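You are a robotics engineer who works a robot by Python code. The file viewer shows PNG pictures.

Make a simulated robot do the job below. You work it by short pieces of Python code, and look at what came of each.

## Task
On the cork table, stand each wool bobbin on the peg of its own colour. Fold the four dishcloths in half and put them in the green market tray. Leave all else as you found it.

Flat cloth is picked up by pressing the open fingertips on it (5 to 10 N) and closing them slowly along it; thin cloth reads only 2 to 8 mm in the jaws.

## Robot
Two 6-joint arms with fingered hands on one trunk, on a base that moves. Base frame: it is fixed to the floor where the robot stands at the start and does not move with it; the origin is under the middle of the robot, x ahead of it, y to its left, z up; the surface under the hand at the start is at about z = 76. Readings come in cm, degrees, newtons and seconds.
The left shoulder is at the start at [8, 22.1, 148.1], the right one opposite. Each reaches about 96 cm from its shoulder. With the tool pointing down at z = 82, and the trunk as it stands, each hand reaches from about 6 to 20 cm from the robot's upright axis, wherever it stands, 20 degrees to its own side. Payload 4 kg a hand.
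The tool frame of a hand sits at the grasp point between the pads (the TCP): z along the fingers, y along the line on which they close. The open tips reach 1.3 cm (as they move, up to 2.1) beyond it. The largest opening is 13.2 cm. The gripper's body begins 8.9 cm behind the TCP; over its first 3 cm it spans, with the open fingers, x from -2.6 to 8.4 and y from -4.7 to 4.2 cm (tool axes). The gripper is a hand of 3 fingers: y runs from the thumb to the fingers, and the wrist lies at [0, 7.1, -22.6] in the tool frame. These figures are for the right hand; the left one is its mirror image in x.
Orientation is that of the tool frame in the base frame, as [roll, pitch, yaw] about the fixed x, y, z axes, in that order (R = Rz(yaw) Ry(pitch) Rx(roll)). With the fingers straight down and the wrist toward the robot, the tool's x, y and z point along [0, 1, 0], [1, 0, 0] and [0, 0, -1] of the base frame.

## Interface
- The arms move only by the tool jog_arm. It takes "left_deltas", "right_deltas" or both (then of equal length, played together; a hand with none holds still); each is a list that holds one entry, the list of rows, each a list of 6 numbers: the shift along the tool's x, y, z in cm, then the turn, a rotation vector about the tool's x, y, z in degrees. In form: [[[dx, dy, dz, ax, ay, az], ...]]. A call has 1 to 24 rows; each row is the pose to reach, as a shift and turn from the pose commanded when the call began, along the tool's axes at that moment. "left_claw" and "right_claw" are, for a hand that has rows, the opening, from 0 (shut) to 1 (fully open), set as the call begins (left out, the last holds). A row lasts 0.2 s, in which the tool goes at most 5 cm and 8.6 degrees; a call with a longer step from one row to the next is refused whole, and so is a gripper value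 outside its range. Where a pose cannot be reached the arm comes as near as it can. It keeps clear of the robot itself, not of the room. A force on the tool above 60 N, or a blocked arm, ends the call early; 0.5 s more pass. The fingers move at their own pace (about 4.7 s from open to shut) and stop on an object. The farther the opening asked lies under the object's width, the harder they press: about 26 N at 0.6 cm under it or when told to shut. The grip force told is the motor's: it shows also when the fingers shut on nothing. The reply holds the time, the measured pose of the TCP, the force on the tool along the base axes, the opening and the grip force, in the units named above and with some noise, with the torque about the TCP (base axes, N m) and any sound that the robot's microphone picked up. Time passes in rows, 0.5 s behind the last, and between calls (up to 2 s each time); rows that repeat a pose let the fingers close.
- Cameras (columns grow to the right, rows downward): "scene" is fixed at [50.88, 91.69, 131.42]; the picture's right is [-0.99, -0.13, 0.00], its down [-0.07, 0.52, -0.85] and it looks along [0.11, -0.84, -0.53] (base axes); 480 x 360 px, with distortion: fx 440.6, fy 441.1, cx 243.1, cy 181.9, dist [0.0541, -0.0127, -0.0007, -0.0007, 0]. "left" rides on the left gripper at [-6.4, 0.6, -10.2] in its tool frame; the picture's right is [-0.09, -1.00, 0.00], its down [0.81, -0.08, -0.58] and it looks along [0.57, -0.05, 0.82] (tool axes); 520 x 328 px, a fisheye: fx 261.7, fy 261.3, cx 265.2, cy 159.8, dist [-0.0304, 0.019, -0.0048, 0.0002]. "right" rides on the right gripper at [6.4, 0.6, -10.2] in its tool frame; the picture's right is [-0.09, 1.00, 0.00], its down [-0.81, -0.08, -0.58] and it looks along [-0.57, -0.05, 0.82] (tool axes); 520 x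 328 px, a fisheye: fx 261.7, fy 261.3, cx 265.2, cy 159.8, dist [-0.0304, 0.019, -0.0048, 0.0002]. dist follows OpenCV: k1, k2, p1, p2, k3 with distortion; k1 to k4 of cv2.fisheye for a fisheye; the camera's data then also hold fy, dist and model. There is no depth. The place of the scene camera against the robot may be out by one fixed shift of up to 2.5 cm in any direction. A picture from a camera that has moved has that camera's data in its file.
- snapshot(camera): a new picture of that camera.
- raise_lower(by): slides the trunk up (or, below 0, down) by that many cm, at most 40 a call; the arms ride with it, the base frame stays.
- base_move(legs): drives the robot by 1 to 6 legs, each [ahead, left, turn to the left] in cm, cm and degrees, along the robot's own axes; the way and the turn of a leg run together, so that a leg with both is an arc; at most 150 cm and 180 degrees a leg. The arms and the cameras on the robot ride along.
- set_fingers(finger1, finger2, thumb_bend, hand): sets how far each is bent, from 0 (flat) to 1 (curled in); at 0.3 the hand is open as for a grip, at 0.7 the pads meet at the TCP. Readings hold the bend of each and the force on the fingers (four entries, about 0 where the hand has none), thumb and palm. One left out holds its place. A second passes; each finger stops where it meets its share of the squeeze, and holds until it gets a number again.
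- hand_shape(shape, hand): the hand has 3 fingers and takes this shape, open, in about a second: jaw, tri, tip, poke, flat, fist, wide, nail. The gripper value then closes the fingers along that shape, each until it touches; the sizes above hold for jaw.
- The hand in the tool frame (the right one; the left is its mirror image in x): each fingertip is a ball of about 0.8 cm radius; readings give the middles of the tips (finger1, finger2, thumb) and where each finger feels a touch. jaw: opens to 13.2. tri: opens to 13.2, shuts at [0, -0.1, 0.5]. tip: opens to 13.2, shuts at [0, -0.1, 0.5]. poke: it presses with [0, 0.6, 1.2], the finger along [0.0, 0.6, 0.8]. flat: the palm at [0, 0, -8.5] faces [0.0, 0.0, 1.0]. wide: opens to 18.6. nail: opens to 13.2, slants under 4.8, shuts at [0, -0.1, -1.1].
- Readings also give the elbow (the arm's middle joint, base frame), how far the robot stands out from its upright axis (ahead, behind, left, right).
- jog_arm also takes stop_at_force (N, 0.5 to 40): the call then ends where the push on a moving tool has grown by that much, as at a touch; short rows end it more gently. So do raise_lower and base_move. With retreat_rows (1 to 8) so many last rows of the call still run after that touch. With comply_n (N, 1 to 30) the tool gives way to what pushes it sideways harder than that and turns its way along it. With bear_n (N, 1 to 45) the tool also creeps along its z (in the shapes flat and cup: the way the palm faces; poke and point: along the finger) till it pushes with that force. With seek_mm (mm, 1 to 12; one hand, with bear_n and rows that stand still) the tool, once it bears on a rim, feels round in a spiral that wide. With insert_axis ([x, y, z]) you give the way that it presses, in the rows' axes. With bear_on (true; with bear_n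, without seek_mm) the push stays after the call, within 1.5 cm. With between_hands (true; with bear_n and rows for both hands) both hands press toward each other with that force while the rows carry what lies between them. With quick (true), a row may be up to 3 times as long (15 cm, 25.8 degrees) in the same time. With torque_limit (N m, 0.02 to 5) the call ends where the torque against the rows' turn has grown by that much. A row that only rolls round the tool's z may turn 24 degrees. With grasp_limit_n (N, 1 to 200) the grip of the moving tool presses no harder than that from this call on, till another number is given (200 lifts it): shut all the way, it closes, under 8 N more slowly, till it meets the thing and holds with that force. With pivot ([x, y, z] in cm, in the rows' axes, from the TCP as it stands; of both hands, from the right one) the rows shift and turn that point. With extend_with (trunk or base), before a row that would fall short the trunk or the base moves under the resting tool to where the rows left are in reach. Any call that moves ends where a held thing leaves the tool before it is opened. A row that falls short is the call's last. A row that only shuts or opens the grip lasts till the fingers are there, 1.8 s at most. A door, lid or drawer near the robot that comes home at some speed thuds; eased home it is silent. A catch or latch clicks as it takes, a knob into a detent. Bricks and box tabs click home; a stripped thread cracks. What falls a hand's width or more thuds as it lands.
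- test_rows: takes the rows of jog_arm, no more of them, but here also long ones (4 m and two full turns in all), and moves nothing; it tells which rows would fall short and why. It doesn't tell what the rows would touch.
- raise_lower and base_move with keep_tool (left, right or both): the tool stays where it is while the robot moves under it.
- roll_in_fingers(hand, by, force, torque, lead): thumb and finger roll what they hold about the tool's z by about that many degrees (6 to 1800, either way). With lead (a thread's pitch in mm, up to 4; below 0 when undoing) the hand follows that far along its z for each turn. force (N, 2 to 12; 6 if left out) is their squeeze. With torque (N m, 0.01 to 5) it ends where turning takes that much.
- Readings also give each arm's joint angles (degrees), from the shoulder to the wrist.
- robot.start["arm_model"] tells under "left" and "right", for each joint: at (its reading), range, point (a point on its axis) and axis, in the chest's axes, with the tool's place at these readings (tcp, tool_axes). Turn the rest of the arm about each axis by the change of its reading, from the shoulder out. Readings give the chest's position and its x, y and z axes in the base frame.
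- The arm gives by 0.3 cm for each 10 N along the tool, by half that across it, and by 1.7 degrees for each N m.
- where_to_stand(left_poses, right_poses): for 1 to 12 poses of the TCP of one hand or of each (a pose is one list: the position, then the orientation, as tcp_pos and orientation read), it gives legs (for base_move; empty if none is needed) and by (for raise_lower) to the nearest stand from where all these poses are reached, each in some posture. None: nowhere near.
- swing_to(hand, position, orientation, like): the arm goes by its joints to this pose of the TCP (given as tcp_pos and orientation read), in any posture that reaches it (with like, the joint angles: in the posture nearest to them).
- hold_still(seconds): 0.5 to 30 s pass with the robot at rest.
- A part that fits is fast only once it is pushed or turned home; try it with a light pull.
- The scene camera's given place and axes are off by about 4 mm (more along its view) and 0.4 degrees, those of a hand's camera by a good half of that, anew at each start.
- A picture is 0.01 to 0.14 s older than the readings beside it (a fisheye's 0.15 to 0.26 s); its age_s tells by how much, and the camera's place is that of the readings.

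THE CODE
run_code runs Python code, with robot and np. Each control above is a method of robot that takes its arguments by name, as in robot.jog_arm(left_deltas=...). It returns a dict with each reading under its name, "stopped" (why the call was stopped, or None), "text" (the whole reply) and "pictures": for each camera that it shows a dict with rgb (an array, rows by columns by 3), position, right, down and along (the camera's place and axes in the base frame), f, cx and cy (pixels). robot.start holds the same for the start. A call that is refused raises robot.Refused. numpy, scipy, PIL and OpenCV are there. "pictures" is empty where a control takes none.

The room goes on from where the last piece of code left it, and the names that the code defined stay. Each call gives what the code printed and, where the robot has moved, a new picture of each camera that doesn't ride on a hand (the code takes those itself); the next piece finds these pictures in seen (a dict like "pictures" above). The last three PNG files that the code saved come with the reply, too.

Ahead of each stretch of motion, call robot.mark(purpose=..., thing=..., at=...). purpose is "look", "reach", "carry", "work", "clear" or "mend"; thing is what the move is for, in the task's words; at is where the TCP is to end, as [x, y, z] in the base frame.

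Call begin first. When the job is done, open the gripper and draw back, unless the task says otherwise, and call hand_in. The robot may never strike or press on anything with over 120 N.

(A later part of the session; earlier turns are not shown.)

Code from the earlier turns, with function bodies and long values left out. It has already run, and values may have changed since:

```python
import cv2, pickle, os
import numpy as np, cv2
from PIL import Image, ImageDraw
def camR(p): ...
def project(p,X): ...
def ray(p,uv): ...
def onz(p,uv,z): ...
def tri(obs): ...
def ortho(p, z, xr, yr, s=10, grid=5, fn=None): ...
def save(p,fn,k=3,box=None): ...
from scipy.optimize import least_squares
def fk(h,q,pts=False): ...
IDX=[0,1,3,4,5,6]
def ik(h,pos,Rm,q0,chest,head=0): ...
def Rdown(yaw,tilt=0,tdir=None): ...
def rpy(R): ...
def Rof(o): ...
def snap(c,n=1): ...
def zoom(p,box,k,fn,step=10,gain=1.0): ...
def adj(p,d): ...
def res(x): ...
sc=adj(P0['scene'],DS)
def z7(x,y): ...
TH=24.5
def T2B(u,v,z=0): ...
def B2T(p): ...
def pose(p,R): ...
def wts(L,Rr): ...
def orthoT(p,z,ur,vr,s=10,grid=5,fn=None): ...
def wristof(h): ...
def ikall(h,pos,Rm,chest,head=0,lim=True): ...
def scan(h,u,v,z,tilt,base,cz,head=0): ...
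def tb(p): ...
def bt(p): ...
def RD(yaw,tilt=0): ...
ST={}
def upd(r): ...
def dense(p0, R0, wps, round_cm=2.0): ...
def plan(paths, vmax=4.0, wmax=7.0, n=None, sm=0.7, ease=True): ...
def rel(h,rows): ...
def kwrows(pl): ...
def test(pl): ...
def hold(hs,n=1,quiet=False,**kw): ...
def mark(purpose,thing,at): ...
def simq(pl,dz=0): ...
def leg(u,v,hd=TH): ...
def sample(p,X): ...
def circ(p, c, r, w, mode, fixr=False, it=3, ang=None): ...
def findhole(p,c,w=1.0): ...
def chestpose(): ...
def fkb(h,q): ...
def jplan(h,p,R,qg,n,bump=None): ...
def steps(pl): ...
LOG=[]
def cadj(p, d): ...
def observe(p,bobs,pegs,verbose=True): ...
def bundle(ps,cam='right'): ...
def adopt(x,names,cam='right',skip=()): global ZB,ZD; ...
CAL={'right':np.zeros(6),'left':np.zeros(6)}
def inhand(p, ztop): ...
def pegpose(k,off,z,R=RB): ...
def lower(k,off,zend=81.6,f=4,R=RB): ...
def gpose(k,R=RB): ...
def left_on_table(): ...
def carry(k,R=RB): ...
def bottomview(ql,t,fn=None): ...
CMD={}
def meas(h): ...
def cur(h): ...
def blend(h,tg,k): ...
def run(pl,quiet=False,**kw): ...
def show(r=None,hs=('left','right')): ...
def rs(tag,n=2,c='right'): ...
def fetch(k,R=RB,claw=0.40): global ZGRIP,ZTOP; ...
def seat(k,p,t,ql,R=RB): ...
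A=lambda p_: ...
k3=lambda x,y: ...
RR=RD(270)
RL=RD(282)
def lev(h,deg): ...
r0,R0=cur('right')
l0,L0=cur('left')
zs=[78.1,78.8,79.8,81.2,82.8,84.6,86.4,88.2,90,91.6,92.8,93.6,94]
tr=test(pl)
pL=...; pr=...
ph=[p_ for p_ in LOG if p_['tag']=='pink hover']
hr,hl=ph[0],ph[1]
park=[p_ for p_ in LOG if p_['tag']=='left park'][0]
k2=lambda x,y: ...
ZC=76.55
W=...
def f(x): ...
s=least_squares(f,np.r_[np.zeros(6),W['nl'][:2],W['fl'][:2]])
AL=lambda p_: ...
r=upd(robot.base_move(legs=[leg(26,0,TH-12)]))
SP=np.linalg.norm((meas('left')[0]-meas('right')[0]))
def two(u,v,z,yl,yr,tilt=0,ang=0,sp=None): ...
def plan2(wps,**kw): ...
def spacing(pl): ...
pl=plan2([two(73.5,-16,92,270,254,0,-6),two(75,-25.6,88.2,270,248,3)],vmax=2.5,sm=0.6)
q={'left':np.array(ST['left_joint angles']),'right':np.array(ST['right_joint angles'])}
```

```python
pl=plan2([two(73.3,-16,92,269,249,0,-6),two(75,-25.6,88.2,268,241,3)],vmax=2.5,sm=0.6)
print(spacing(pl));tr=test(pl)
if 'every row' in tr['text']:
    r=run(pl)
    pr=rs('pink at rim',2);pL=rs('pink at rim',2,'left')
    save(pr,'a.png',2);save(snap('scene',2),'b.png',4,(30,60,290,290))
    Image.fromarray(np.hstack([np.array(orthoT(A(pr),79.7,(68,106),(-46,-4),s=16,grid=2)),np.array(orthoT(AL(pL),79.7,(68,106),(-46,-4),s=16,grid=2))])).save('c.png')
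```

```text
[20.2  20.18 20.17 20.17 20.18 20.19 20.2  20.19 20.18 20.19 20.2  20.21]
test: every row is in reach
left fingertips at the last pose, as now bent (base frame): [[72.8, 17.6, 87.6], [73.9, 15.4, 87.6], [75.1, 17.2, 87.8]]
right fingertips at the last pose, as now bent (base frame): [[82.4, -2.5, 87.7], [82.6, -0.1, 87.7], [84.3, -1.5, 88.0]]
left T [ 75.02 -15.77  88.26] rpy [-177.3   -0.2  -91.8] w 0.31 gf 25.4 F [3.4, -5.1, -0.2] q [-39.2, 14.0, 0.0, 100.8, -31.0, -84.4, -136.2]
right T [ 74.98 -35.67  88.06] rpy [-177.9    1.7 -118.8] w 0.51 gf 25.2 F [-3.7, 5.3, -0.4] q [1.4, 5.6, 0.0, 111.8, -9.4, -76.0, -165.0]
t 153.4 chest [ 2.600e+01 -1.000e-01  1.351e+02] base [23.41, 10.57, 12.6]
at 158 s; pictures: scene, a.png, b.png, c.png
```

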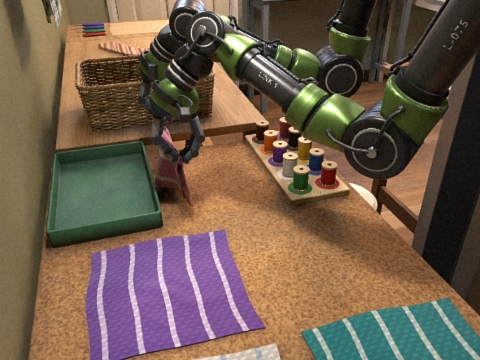

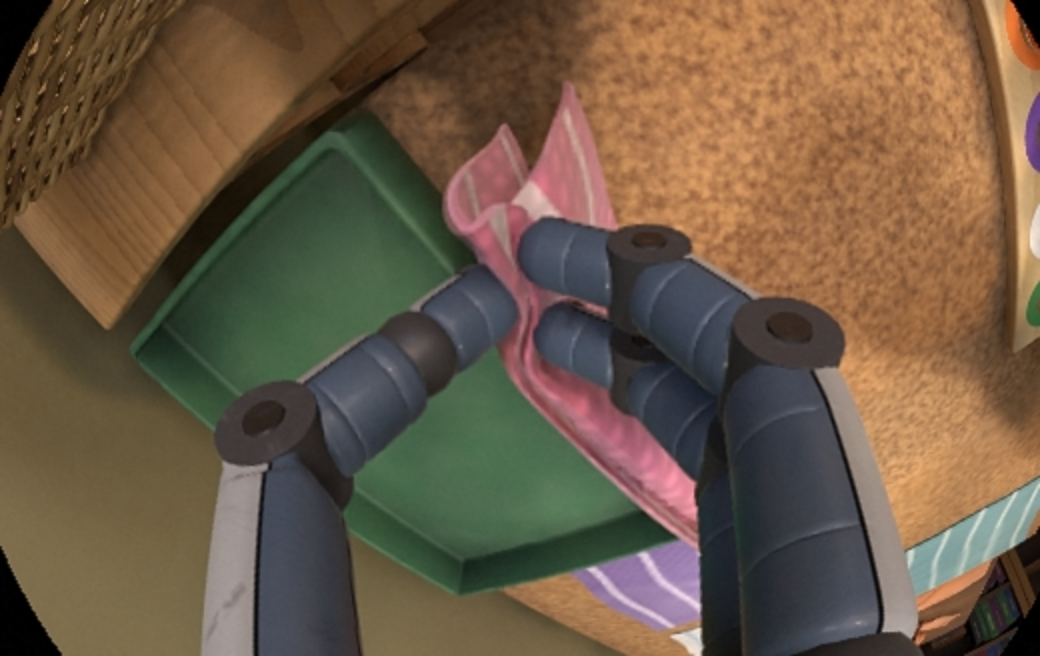

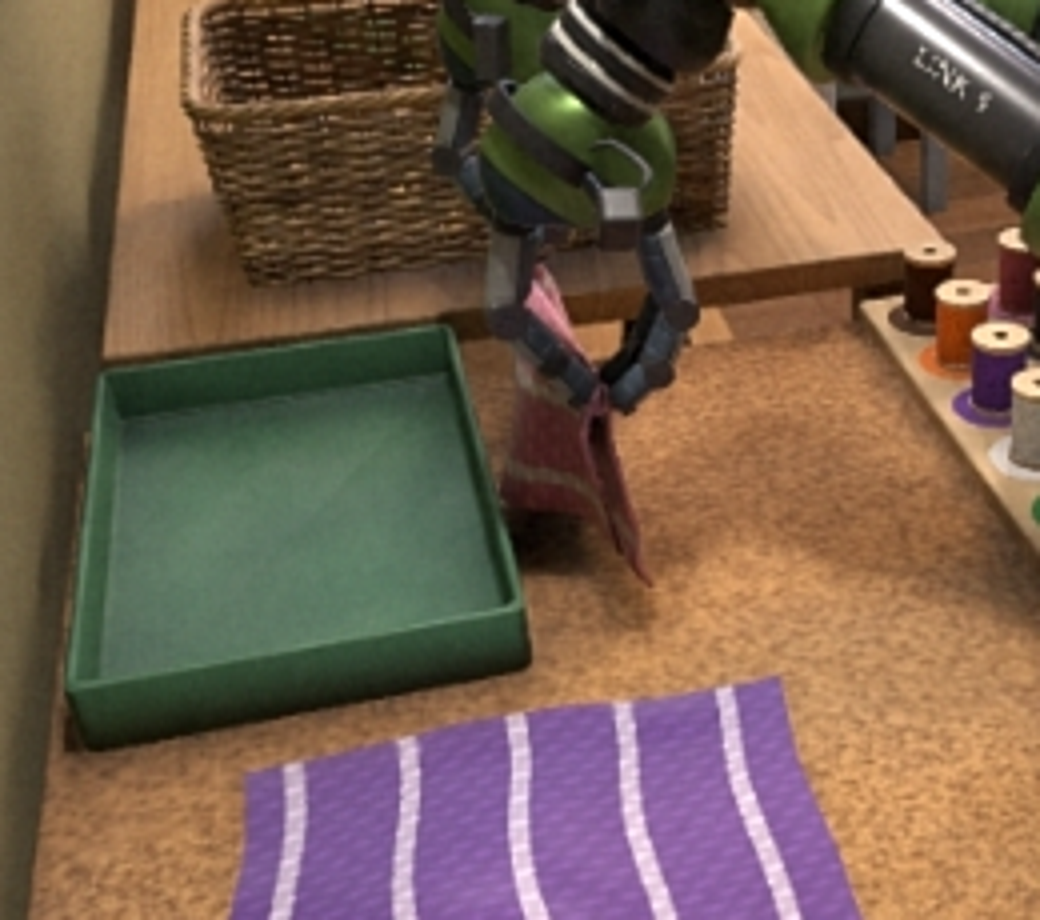

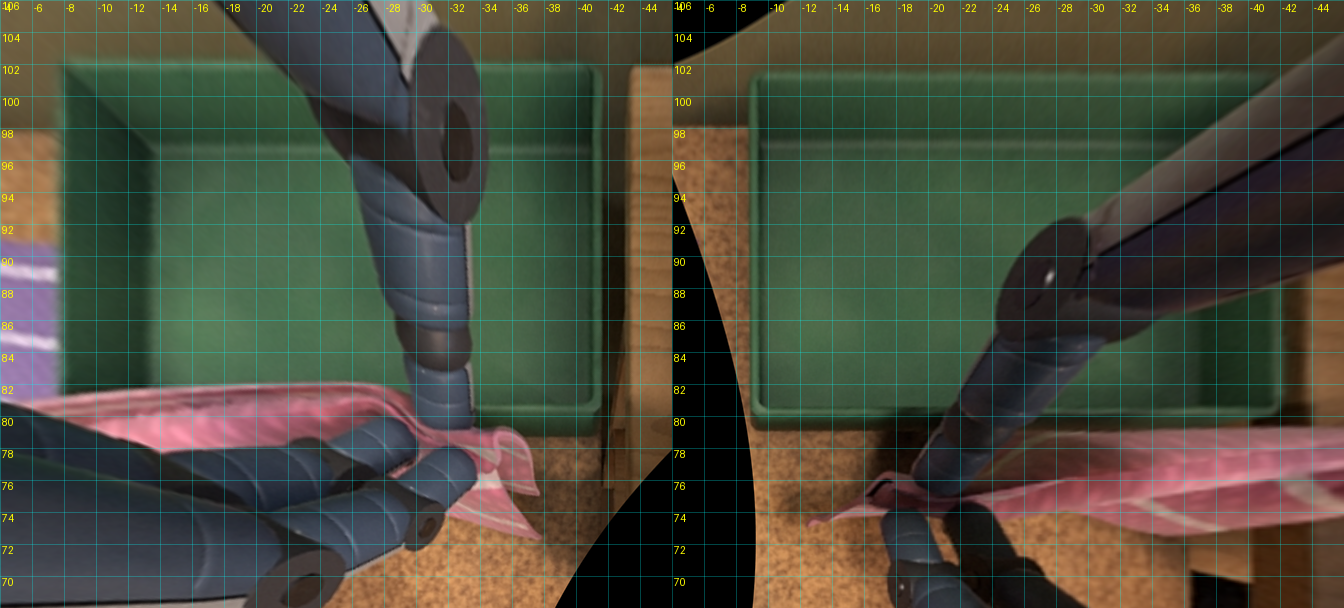

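```python
SP=19.5
def sweep(uend,zend,vc=-25.3):
    return plan2([two(83.5,vc,86.4,268,243,6),two(88,vc,83.6,268,245,8),two(uend-4.5,vc,zend+1.9,268,247,10),two(uend,vc,zend,268,249,10)],vmax=1.5,sm=0.8)
pl=sweep(96,79.4);print(len(pl['left']),spacing(pl));tr=test(pl)
if 'every row' in tr['text']:
    mark('carry','pink dishcloth',pl['right'][-1][0])
    r=run(pl)
    pr=rs('pink laid',2);pL=rs('pink laid',2,'left')
    save(pr,'a.png',2);save(snap('scene',2),'b.png',5,(20,80,220,270));save(pL,'c.png',2)
```

```text
17 [20.14 20.02 19.9  19.78 19.66 19.56 19.51 19.5  19.5  19.5  19.5  19.5
 19.5  19.5  19.5  19.5  19.5 ]
test: every row is in reach
left fingertips at the last pose, as now bent (base frame): [[92.0, 26.2, 78.6], [93.1, 24.1, 78.6], [94.3, 25.9, 79.0]]
right fingertips at the last pose, as now bent (base frame): [[101.6, 6.7, 79.0], [101.3, 9.1, 78.9], [103.2, 8.0, 79.3]]
left T [ 96.01 -15.69  79.42] rpy [-170.     0.   -91.7] w 0.32 gf 25.5 F [1.2, -2.1, -0.1] q [-25.1, 35.0, 0.0, 51.5, -36.4, -48.3, -129.4]
right T [ 96.02 -35.09  79.37] rpy [-170.9    3.8 -111. ] w 0.51 gf 25.1 F [-2.2, 1.1, 0.0] q [-2.6, 31.8, 0.0, 57.1, -9.9, -40.1, -161.9]
t 165.4 chest [ 2.620e+01 -1.000e-01  1.351e+02] base [23.4, 10.57, 12.6]
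at 166 s; pictures: scene, a.png, b.png, c.png
```

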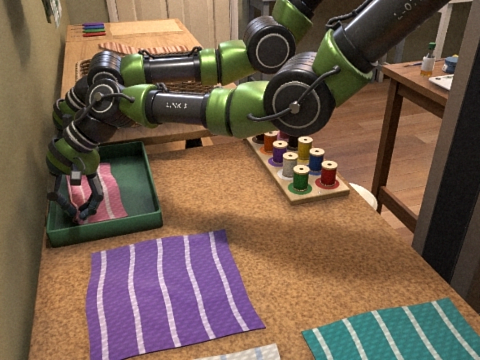

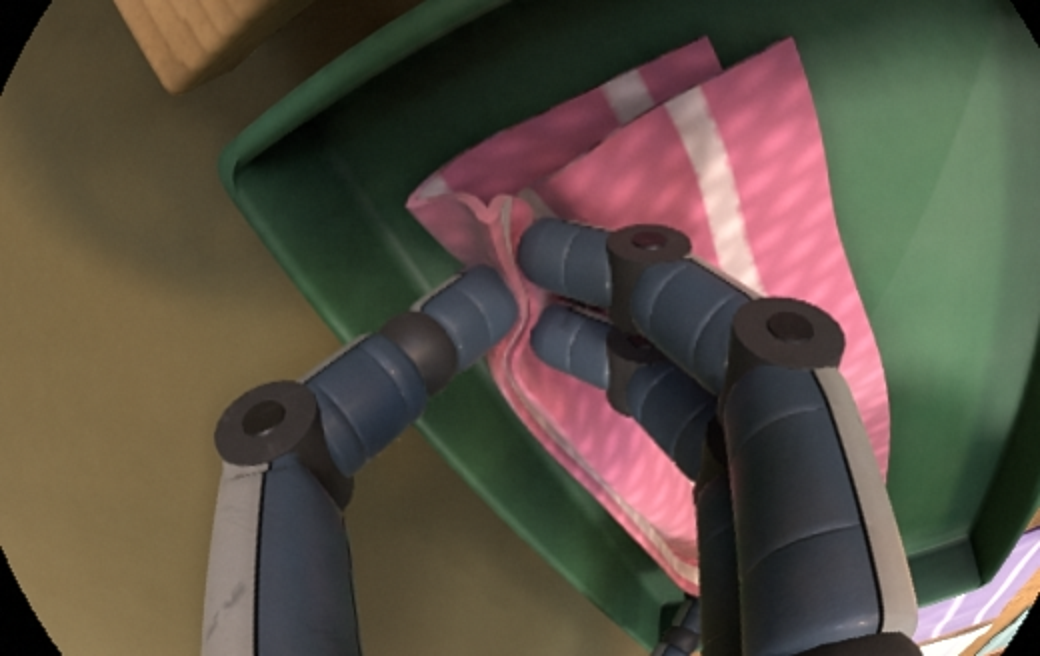

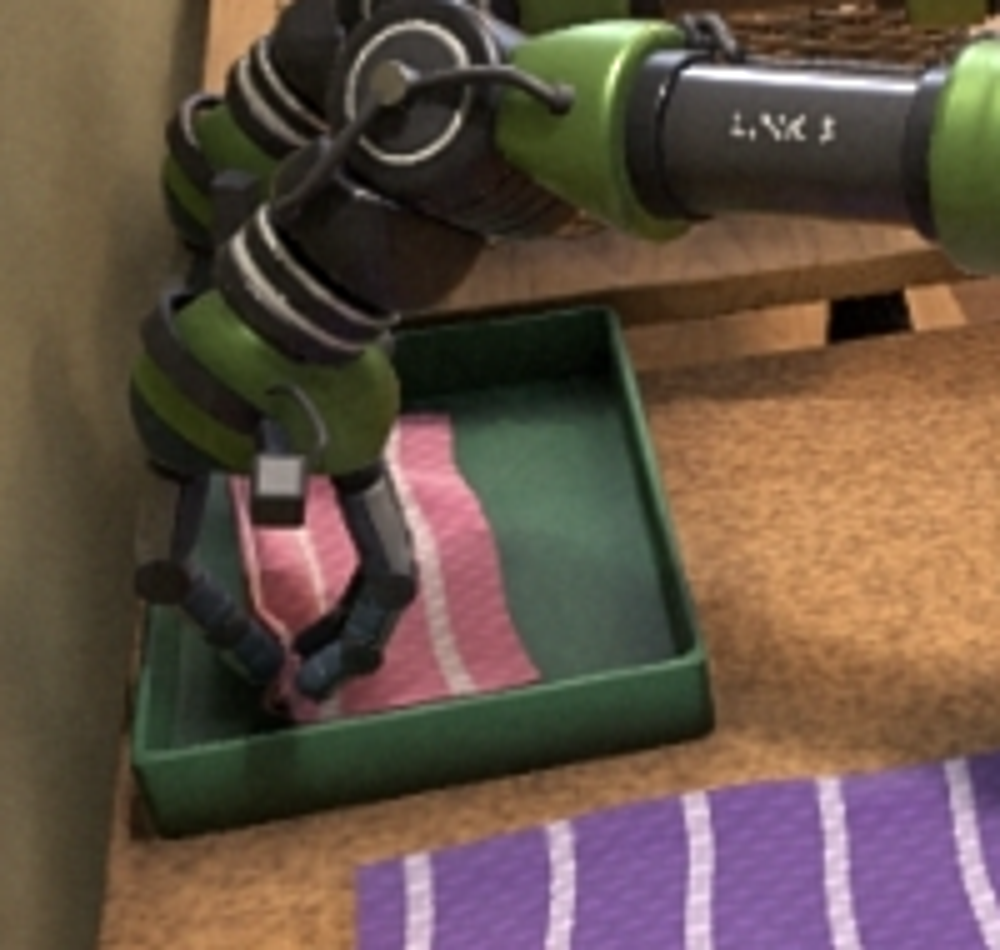

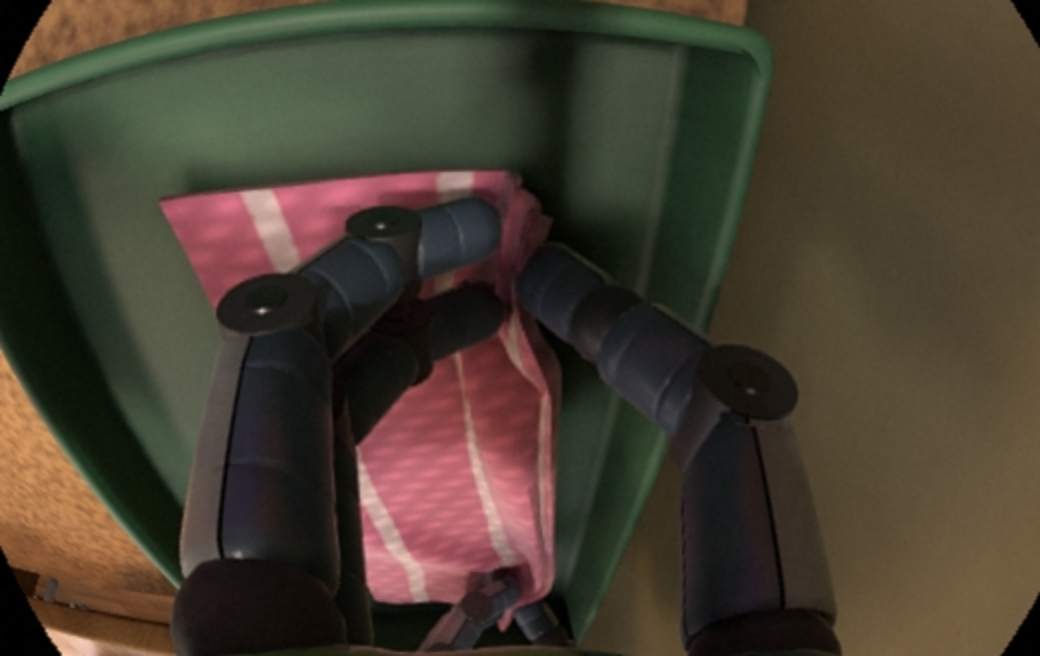

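```python
def gainp(p,g):
    q=dict(p);q['rgb']=np.clip(p['rgb'].astype(float)*g,0,255).astype(np.uint8);q.pop('_f',None);return q
Image.fromarray(np.hstack([np.array(orthoT(A(gainp(pr,1.2)),77.2,(78,104),(-44,-8),s=20,grid=2)),np.array(orthoT(AL(gainp(pL,1.5)),77.2,(78,104),(-44,-8),s=20,grid=2))])).save('a.png')
zoom(pr,(180,0,440,170),5,'b.png',gain=1.2)
zoom(pL,(60,60,320,230),5,'c.png',gain=1.8)
for nm,uv,z in [('top right corner',k2(793,37),77.3),('bottom right corner',k2(708,36),76.9),('hinge',k2(408,205),77)]: print(nm,np.round(bt(onz(A(pr),uv,z)),1))
print(np.round(bt(onz(AL(pL),k2(160,202),77.3)),1))
```

```text
top right corner [ 88.5 -38.   77.3]
bottom right corner [ 90.3 -38.5  76.9]
hinge [ 99.  -37.4  77. ]
[ 85.9 -13.6  77.3]
at 166 s; pictures: a.png, b.png, c.png
```

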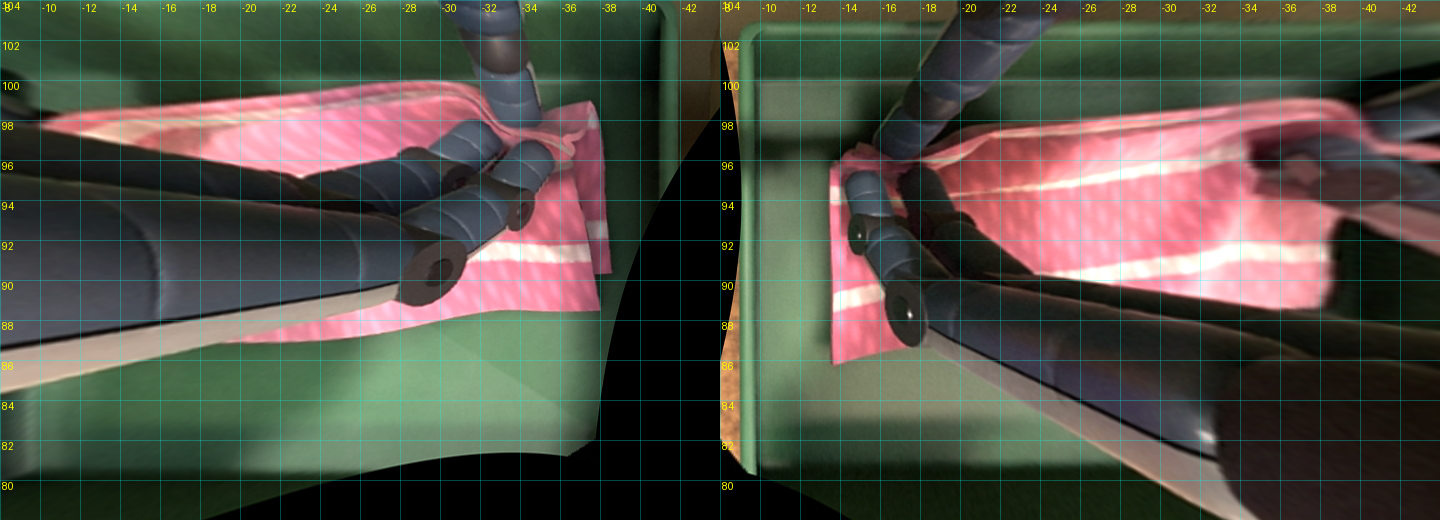

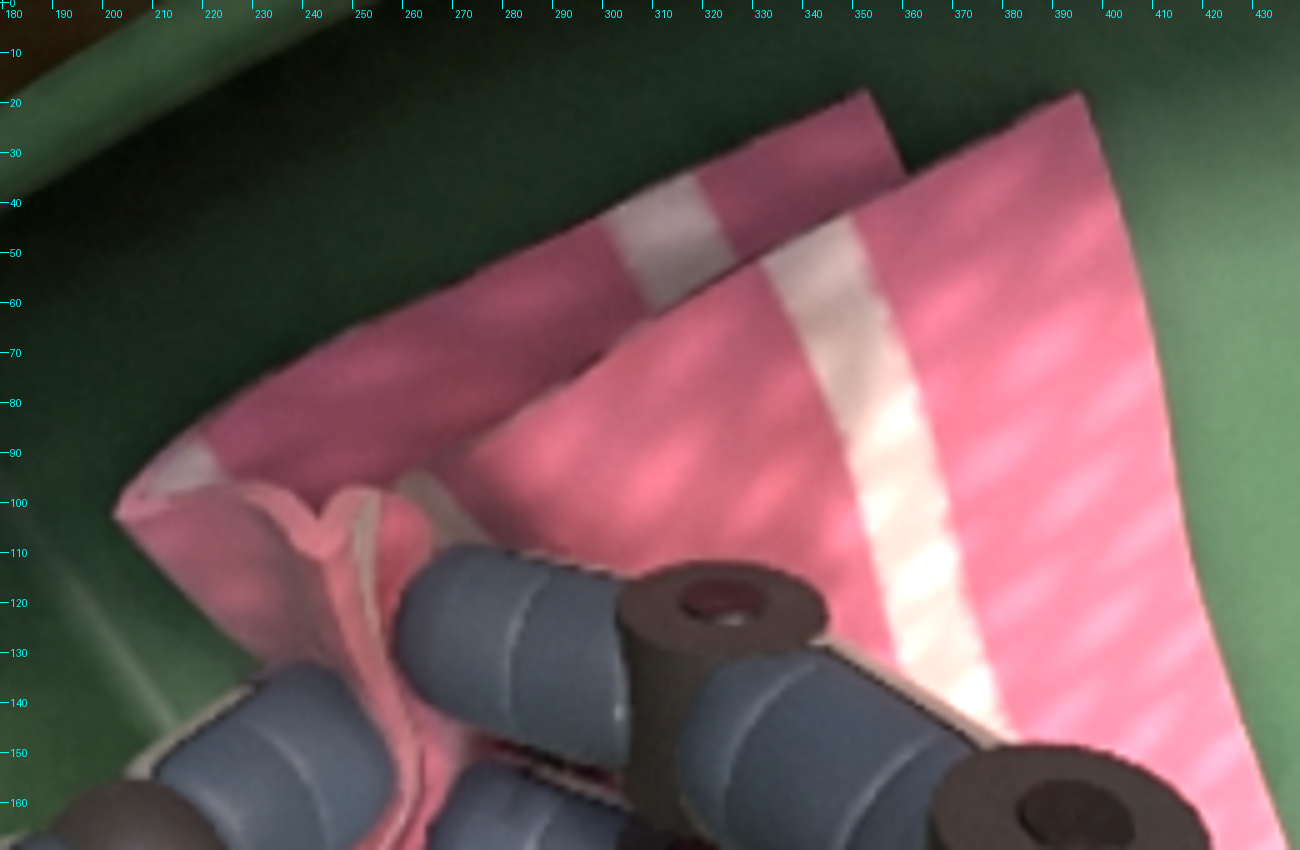

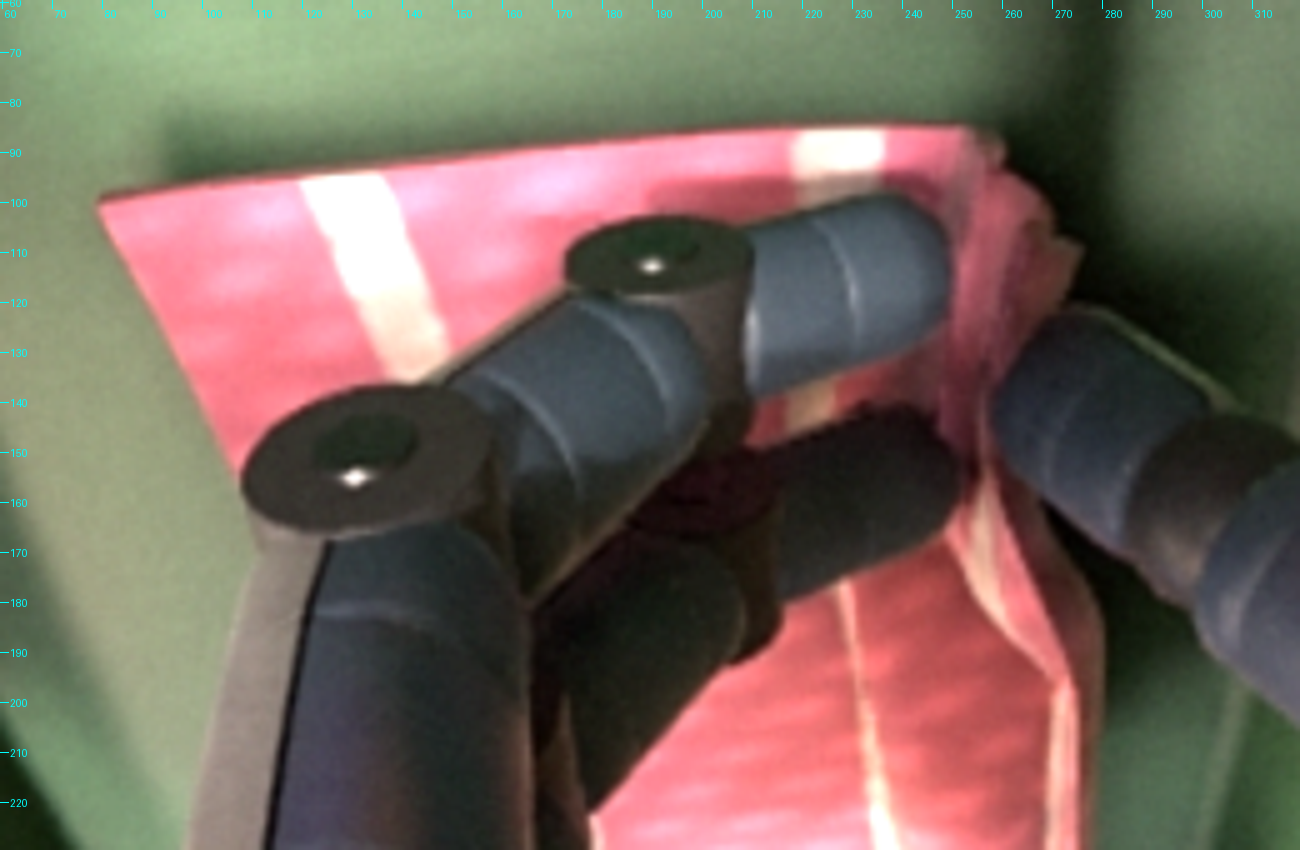

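```python
def release(uend,zend,vc=-25.3,claw=0.25):
    a=cur('left');b=cur('right')
    w1=two(uend,vc,zend+3.5,268,249,10);w2=two(uend-5,vc+2,89,270,250,4)
    pl=plan2([w1,w2],vmax=2.2,sm=0.5)
    pl['left']=[a]*5+pl['left'];pl['right']=[b]*5+pl['right']
    tr=test(pl)
    mark('clear','dishcloth',pl['right'][-1][0])
    return run(pl,left_claw=claw,right_claw=claw)
def look(tag,z=77.3):
    pr=rs(tag,2);pL=rs(tag,2,'left')
    Image.fromarray(np.hstack([np.array(Image.fromarray(pr['rgb']).resize((936,590),Image.BICUBIC)),np.array(Image.fromarray(gainp(pL,1.4)['rgb']).resize((936,590),Image.BICUBIC))])).save('a.png')
    save(snap('scene',3),'b.png',6,(30,120,190,260))
    Image.fromarray(np.hstack([np.array(orthoT(A(gainp(pr,1.2)),z,(78,104),(-44,-8),s=20,grid=2)),np.array(orthoT(AL(gainp(pL,1.5)),z,(78,104),(-44,-8),s=20,grid=2))])).save('c.png')
    return pr,pL
r=release(96,79.4)
pr,pL=look('pink released')
```

```text
test: every row is in reach
left fingertips at the last pose, as now bent (base frame): [[86.6, 25.9, 88.3], [87.8, 23.8, 88.4], [89.0, 25.7, 88.6]]
right fingertips at the last pose, as now bent (base frame): [[96.1, 6.4, 88.7], [95.9, 8.8, 88.5], [97.7, 7.7, 88.8]]
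left T [ 91.03 -13.62  88.96] rpy [-176.     0.   -90.2] w 3.28 gf 0.1 F [-0.1, -0.1, -0.8] q [-25.4, 29.1, 0.0, 79.0, -26.2, -72.2, -142.9]
right T [ 91.03 -33.14  88.95] rpy [-176.     1.4 -110.1] w 3.31 gf 0.0 F [-0.1, -0.3, -0.4] q [-4.1, 27.0, 0.0, 82.4, -8.2, -66.0, -166.8]
t 170.6 chest [ 2.620e+01 -1.000e-01  1.351e+02] base [23.41, 10.57, 12.6]
at 171 s; pictures: scene, a.png, b.png, c.png
```

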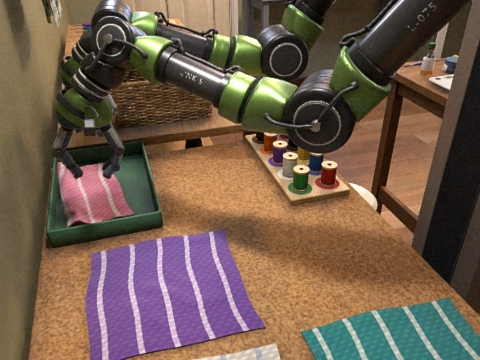

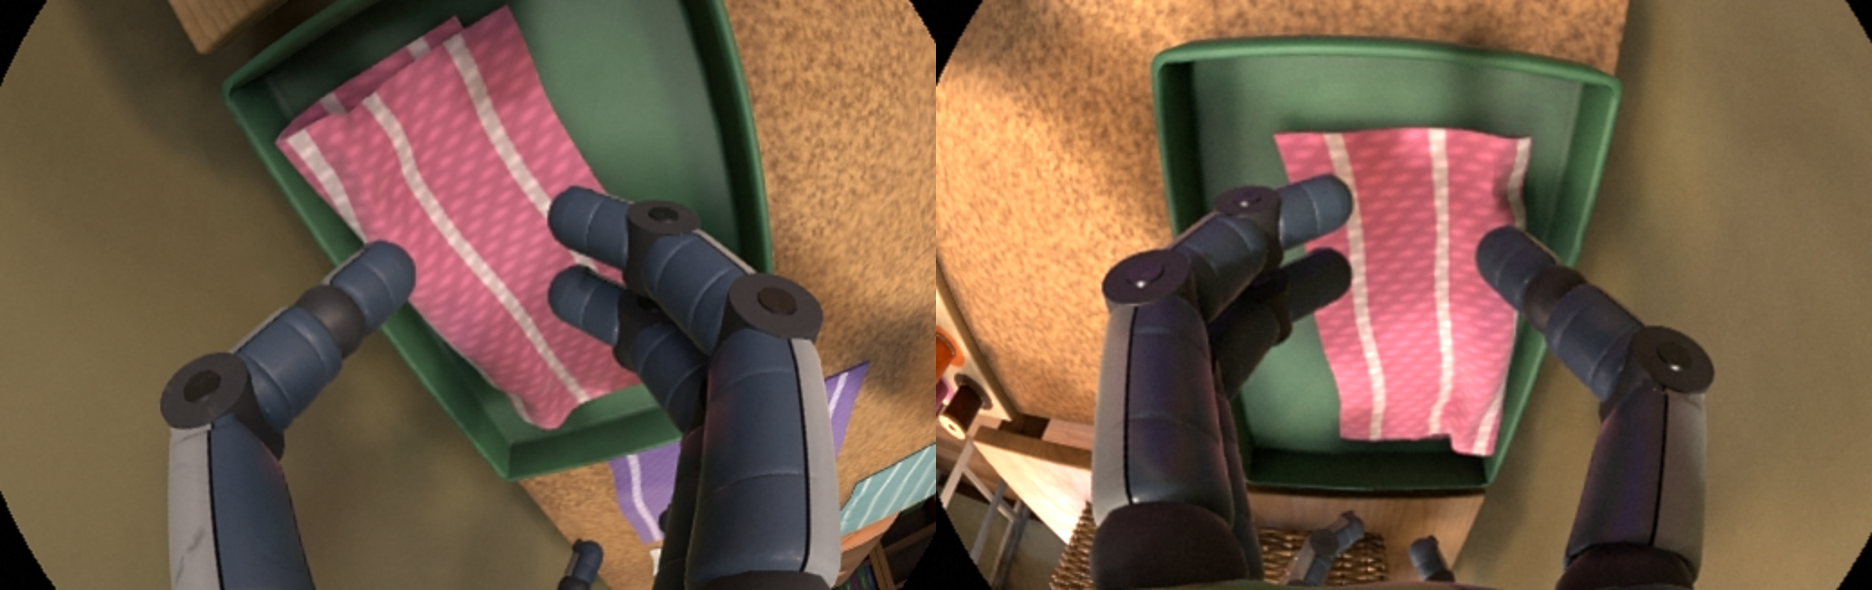

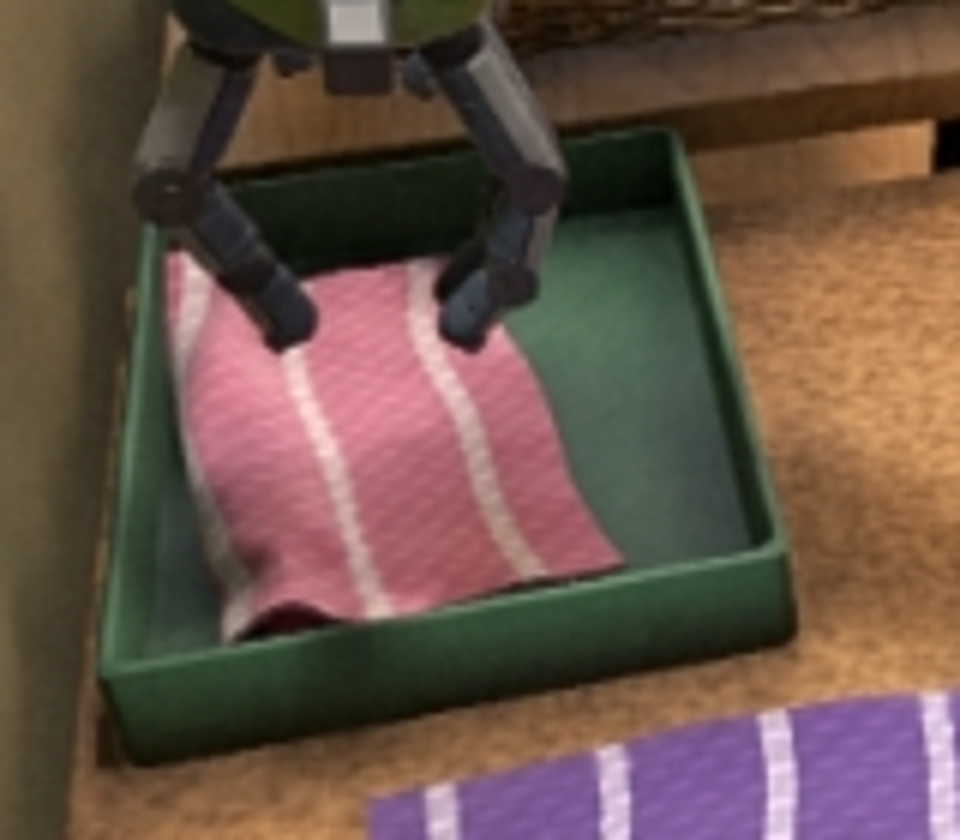

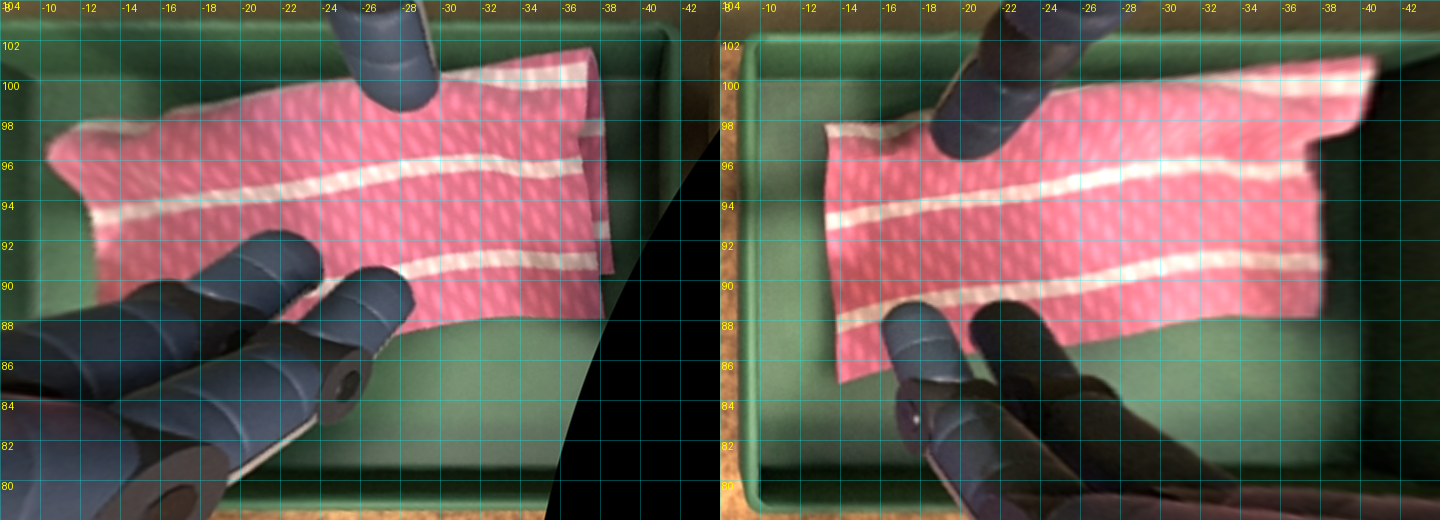

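```python
RL=RD(279);RR=RD(270)
gL=tb([81.15,17.3,80]);gR=tb([80.5,-3.0,80])
pl=plan({'left':[(tb([82,14.5,85.5]),RD(278)),(gL,RL)],'right':[(tb([81.4,-5.6,85.5]),RD(267)),(gR,RR)]},vmax=3.4,sm=0.45)
steps(pl);tr=test(pl)
def hoverlook(tag,ur,vr):
    pr=rs(tag,2);pL=rs(tag,2,'left')
    Image.fromarray(np.hstack([np.array(orthoT(A(pr),ZC,ur,vr,s=20,grid=2)),np.array(orthoT(AL(gainp(pL,1.4)),ZC,ur,vr,s=20,grid=2))])).save('c.png')
    return pr,pL
if 'every row' in tr['text']:
    mark('reach','purple dishcloth',gR-[0,0,2.3])
    r=run(pl,left_claw=0.38,right_claw=0.38)
    pr,pL=hoverlook('purple hover',(66,98),(-10,24))
```

```text
left max step 3.11 0.94
right max step 3.07 1.84
test: every row is in reach
left fingertips at the last pose, as now bent (base frame): [[64.0, 49.1, 79.5], [65.3, 47.1, 79.4], [68.9, 50.9, 79.6]]
right fingertips at the last pose, as now bent (base frame): [[72.7, 28.5, 79.6], [71.7, 30.7, 79.6], [76.8, 31.7, 79.7]]
left T [81.17 17.33 80.  ] rpy [179.9  -0.2 -81.1] w 5.0 gf 0.0 F [0.1, -0.1, -0.5] q [6.0, -2.7, 0.0, 107.8, -10.2, -66.4, -164.3]
right T [80.48 -2.96 80.11] rpy [-180.    0.  -90.] w 4.96 gf 0.0 F [0.4, -0.1, 0.2] q [-36.5, 16.5, 0.0, 84.2, -17.3, -64.2, -153.0]
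t 174.5 chest [2.600e+01 1.000e-01 1.351e+02] base [23.41, 10.57, 12.6]
at 174 s; pictures: scene, c.png
```

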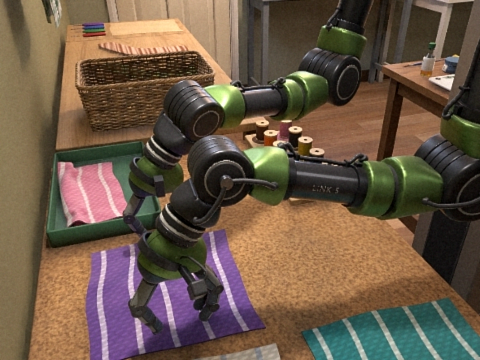

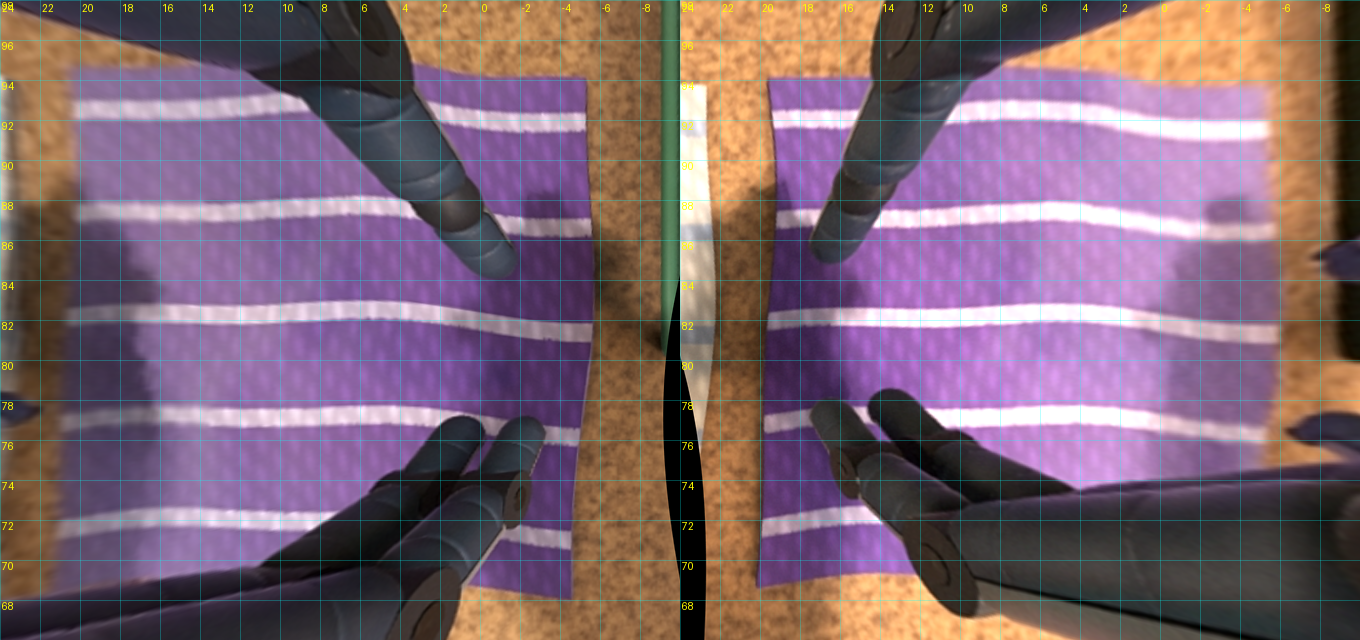

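```python
def pinch(name,uL,vL,uR,vR,yl,yr):
    gL=tb([uL,vL,78.8]);gR=tb([uR,vR,78.8])
    mark('reach',name,gR-[0,0,1.1])
    r=run({'right':[(gR,RD(yr,-0.7))]*7,'left':[(gL,RD(yl,-0.7))]*7},bear_n=7,grasp_limit_n=25)
    if r['stopped'] or min(ST['left_wrist_force'][2],ST['right_wrist_force'][2])<3: print('no press');return False
    mark('work',name,meas('right')[0])
    z=[[0.]*6]*10
    r=upd(robot.jog_arm(left_deltas=[z],right_deltas=[z],left_claw=0.0,right_claw=0.0,bear_n=7,grasp_limit_n=25));CMD.clear()
    show(r)
    pr=rs(name+' pinch',2);pL=rs(name+' pinch',2,'left')
    Image.fromarray(np.hstack([np.array(zoom(pr,(130,40,400,328),3,'t.png',gain=1.2)),np.array(zoom(pL,(130,40,400,328),3,'t.png',gain=1.6))])).save('a.png');os.remove('t.png')
    return True
pinch('purple dishcloth',80.7,17.2,80.25,-2.9,279,270)
```

```text
right T [80.25 -2.89 77.59] rpy [ 1.795e+02  1.000e-01 -9.000e+01] w 5.0 gf 0.2 F [-0.6, -1.3, 8.4] q [-36.5, 16.5, 0.0, 79.9, -17.6, -60.6, -151.7]
left T [80.75 17.22 77.56] rpy [ 1.797e+02  1.000e-01 -8.110e+01] w 5.05 gf 0.1 F [-1.5, 0.6, 7.6] q [5.7, -3.3, 0.0, 104.2, -10.9, -62.7, -163.2]
t 176.3 chest [2.580e+01 1.000e-01 1.351e+02] base [23.4, 10.57, 12.6]
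left T [80.71 17.13 77.35] rpy [ 1.796e+02  1.000e-01 -8.110e+01] w 1.3 gf 25.0 F [-0.6, -2.0, 7.5] q [5.6, -3.3, 0.0, 103.9, -10.9, -62.5, -163.1]
right T [80.2  -2.85 77.53] rpy [ 1.795e+02  1.000e-01 -9.000e+01] w 0.28 gf 24.3 F [-0.3, 0.4, 7.0] q [-36.6, 16.4, 0.0, 79.9, -17.7, -60.5, -151.6]
t 182.1 chest [2.580e+01 1.000e-01 1.351e+02] base [23.41, 10.57, 12.6]
at 182 s; pictures: scene, a.png
```

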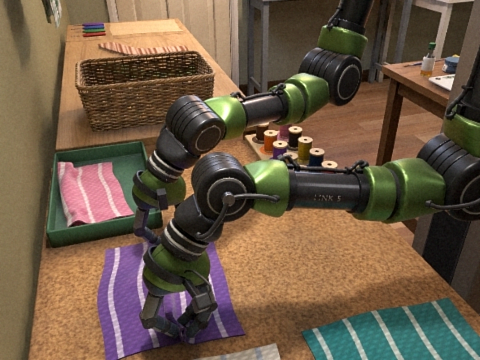

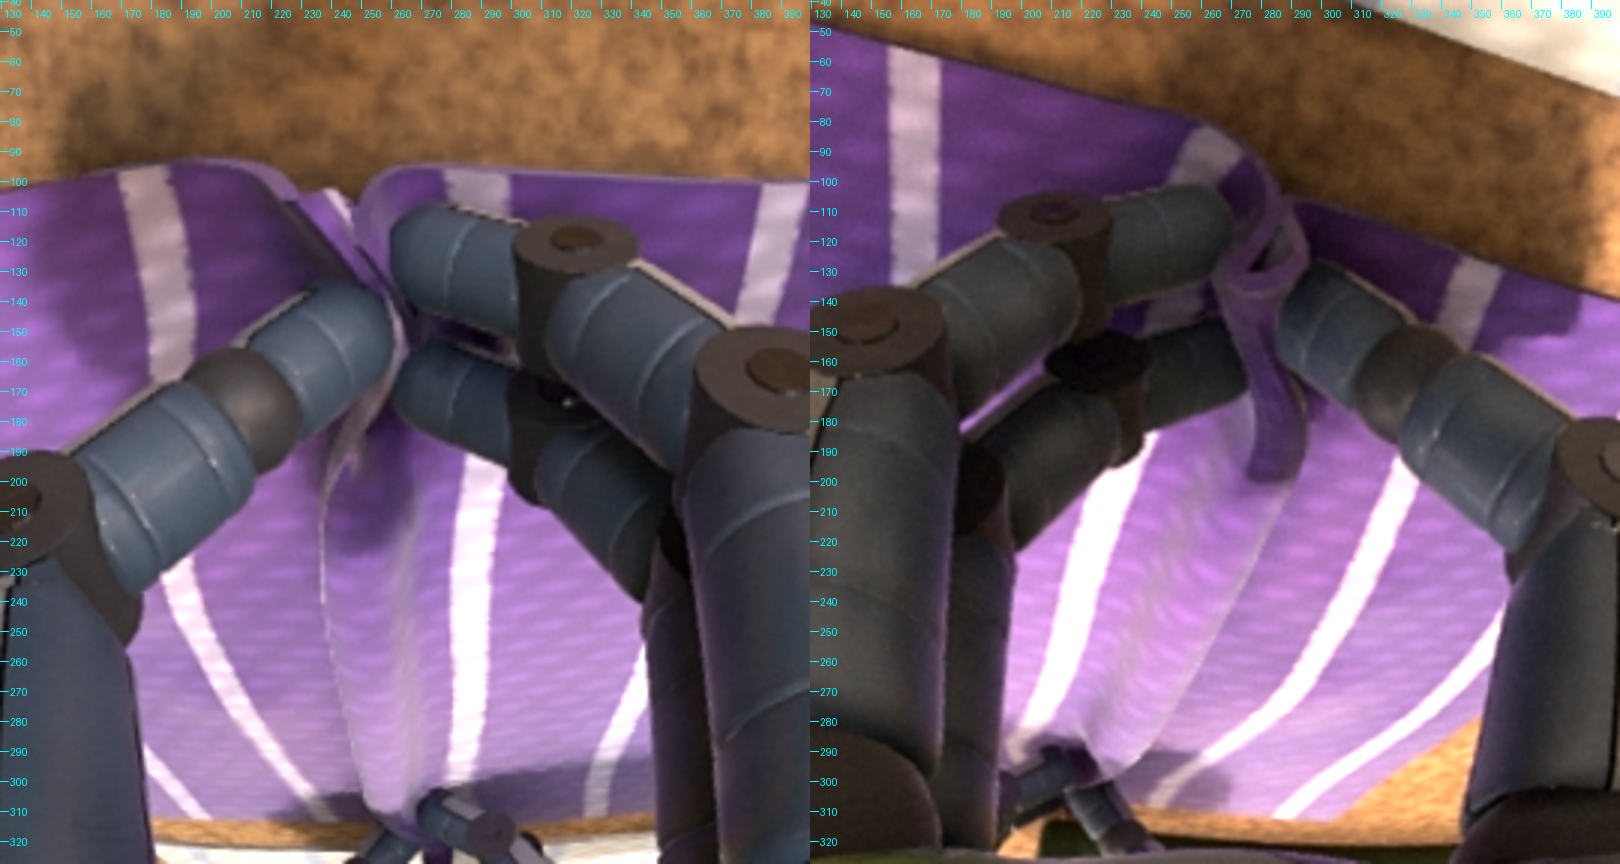

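```python
def lift(name,yl,yr,du=0,ztop=94.5):
    global SP
    r0,R0=cur('right');l0,L0=cur('left')
    d=(l0-r0)*[1,1,0];d/=np.linalg.norm(d)
    zs=np.array([78.1,78.8,79.8,81.2,82.8,84.6,86.4,88.2,90,91.6,92.8,93.6,94]);zs=77.6+(zs-77.6)*(ztop-77.6)/16.4
    f=np.clip((zs-77.6)/6,0,1);g=np.clip((zs-86)/(ztop-86),0,1)**2
    pl={'right':[(np.r_[r0[:2],z]+0.15*d*a+tb([du,0,0])*b,RD(yr)) for z,a,b in zip(zs,f,g)],'left':[(np.r_[l0[:2],z]-0.15*d*a+tb([du,0,0])*b,RD(yl)) for z,a,b in zip(zs,f,g)]}
    tr=test(pl)
    if 'every row' not in tr['text']: return None,None
    mark('work',name,pl['right'][-1][0])
    r=run(pl);SP=np.linalg.norm(cur('left')[0]-cur('right')[0]);print('SP',SP,ST['left_fingertips'],ST['right_fingertips'])
    pr=rs(name+' up',2);pL=rs(name+' up',2,'left')
    save(pr,'a.png',2);save(gainp(pL,1.4),'b.png',2);save(snap('scene',2),'c.png',3)
    return pr,pL
pr,pL=lift('purple dishcloth',281,270,-2)
```

```text
test: every row is in reach
left fingertips at the last pose, as now bent (base frame): [[63.4, 48.8, 93.9], [65.3, 47.2, 93.9], [65.9, 49.1, 94.1]]
right fingertips at the last pose, as now bent (base frame): [[72.4, 28.7, 93.8], [71.5, 30.9, 93.8], [73.4, 30.4, 93.8]]
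right T [78.3  -2.7  94.15] rpy [ 1.799e+02 -1.000e-01 -8.990e+01] w 0.28 gf 24.9 F [0.2, 0.8, -0.6] q [-37.9, 19.6, 0.0, 104.1, -16.4, -86.8, -158.6]
left T [78.77 17.   94.19] rpy [ 1.796e+02 -1.000e-01 -7.870e+01] w 1.09 gf 24.9 F [0.4, -0.7, -1.3] q [4.5, 2.3, 0.0, 127.9, -11.8, -91.9, -165.7]
t 185.2 chest [2.610e+01 1.000e-01 1.351e+02] base [23.41, 10.57, 12.6]
SP 19.69203257452441 [[-1.2, 0.46, 0.3], [1.19, -0.1, 0.29], [0.02, -1.65, 0.17]] [[1.21, 0.45, 0.37], [-1.28, 0.27, 0.43], [-0.07, -1.14, 0.27]]
at 186 s; pictures: scene, a.png, b.png, c.png
```

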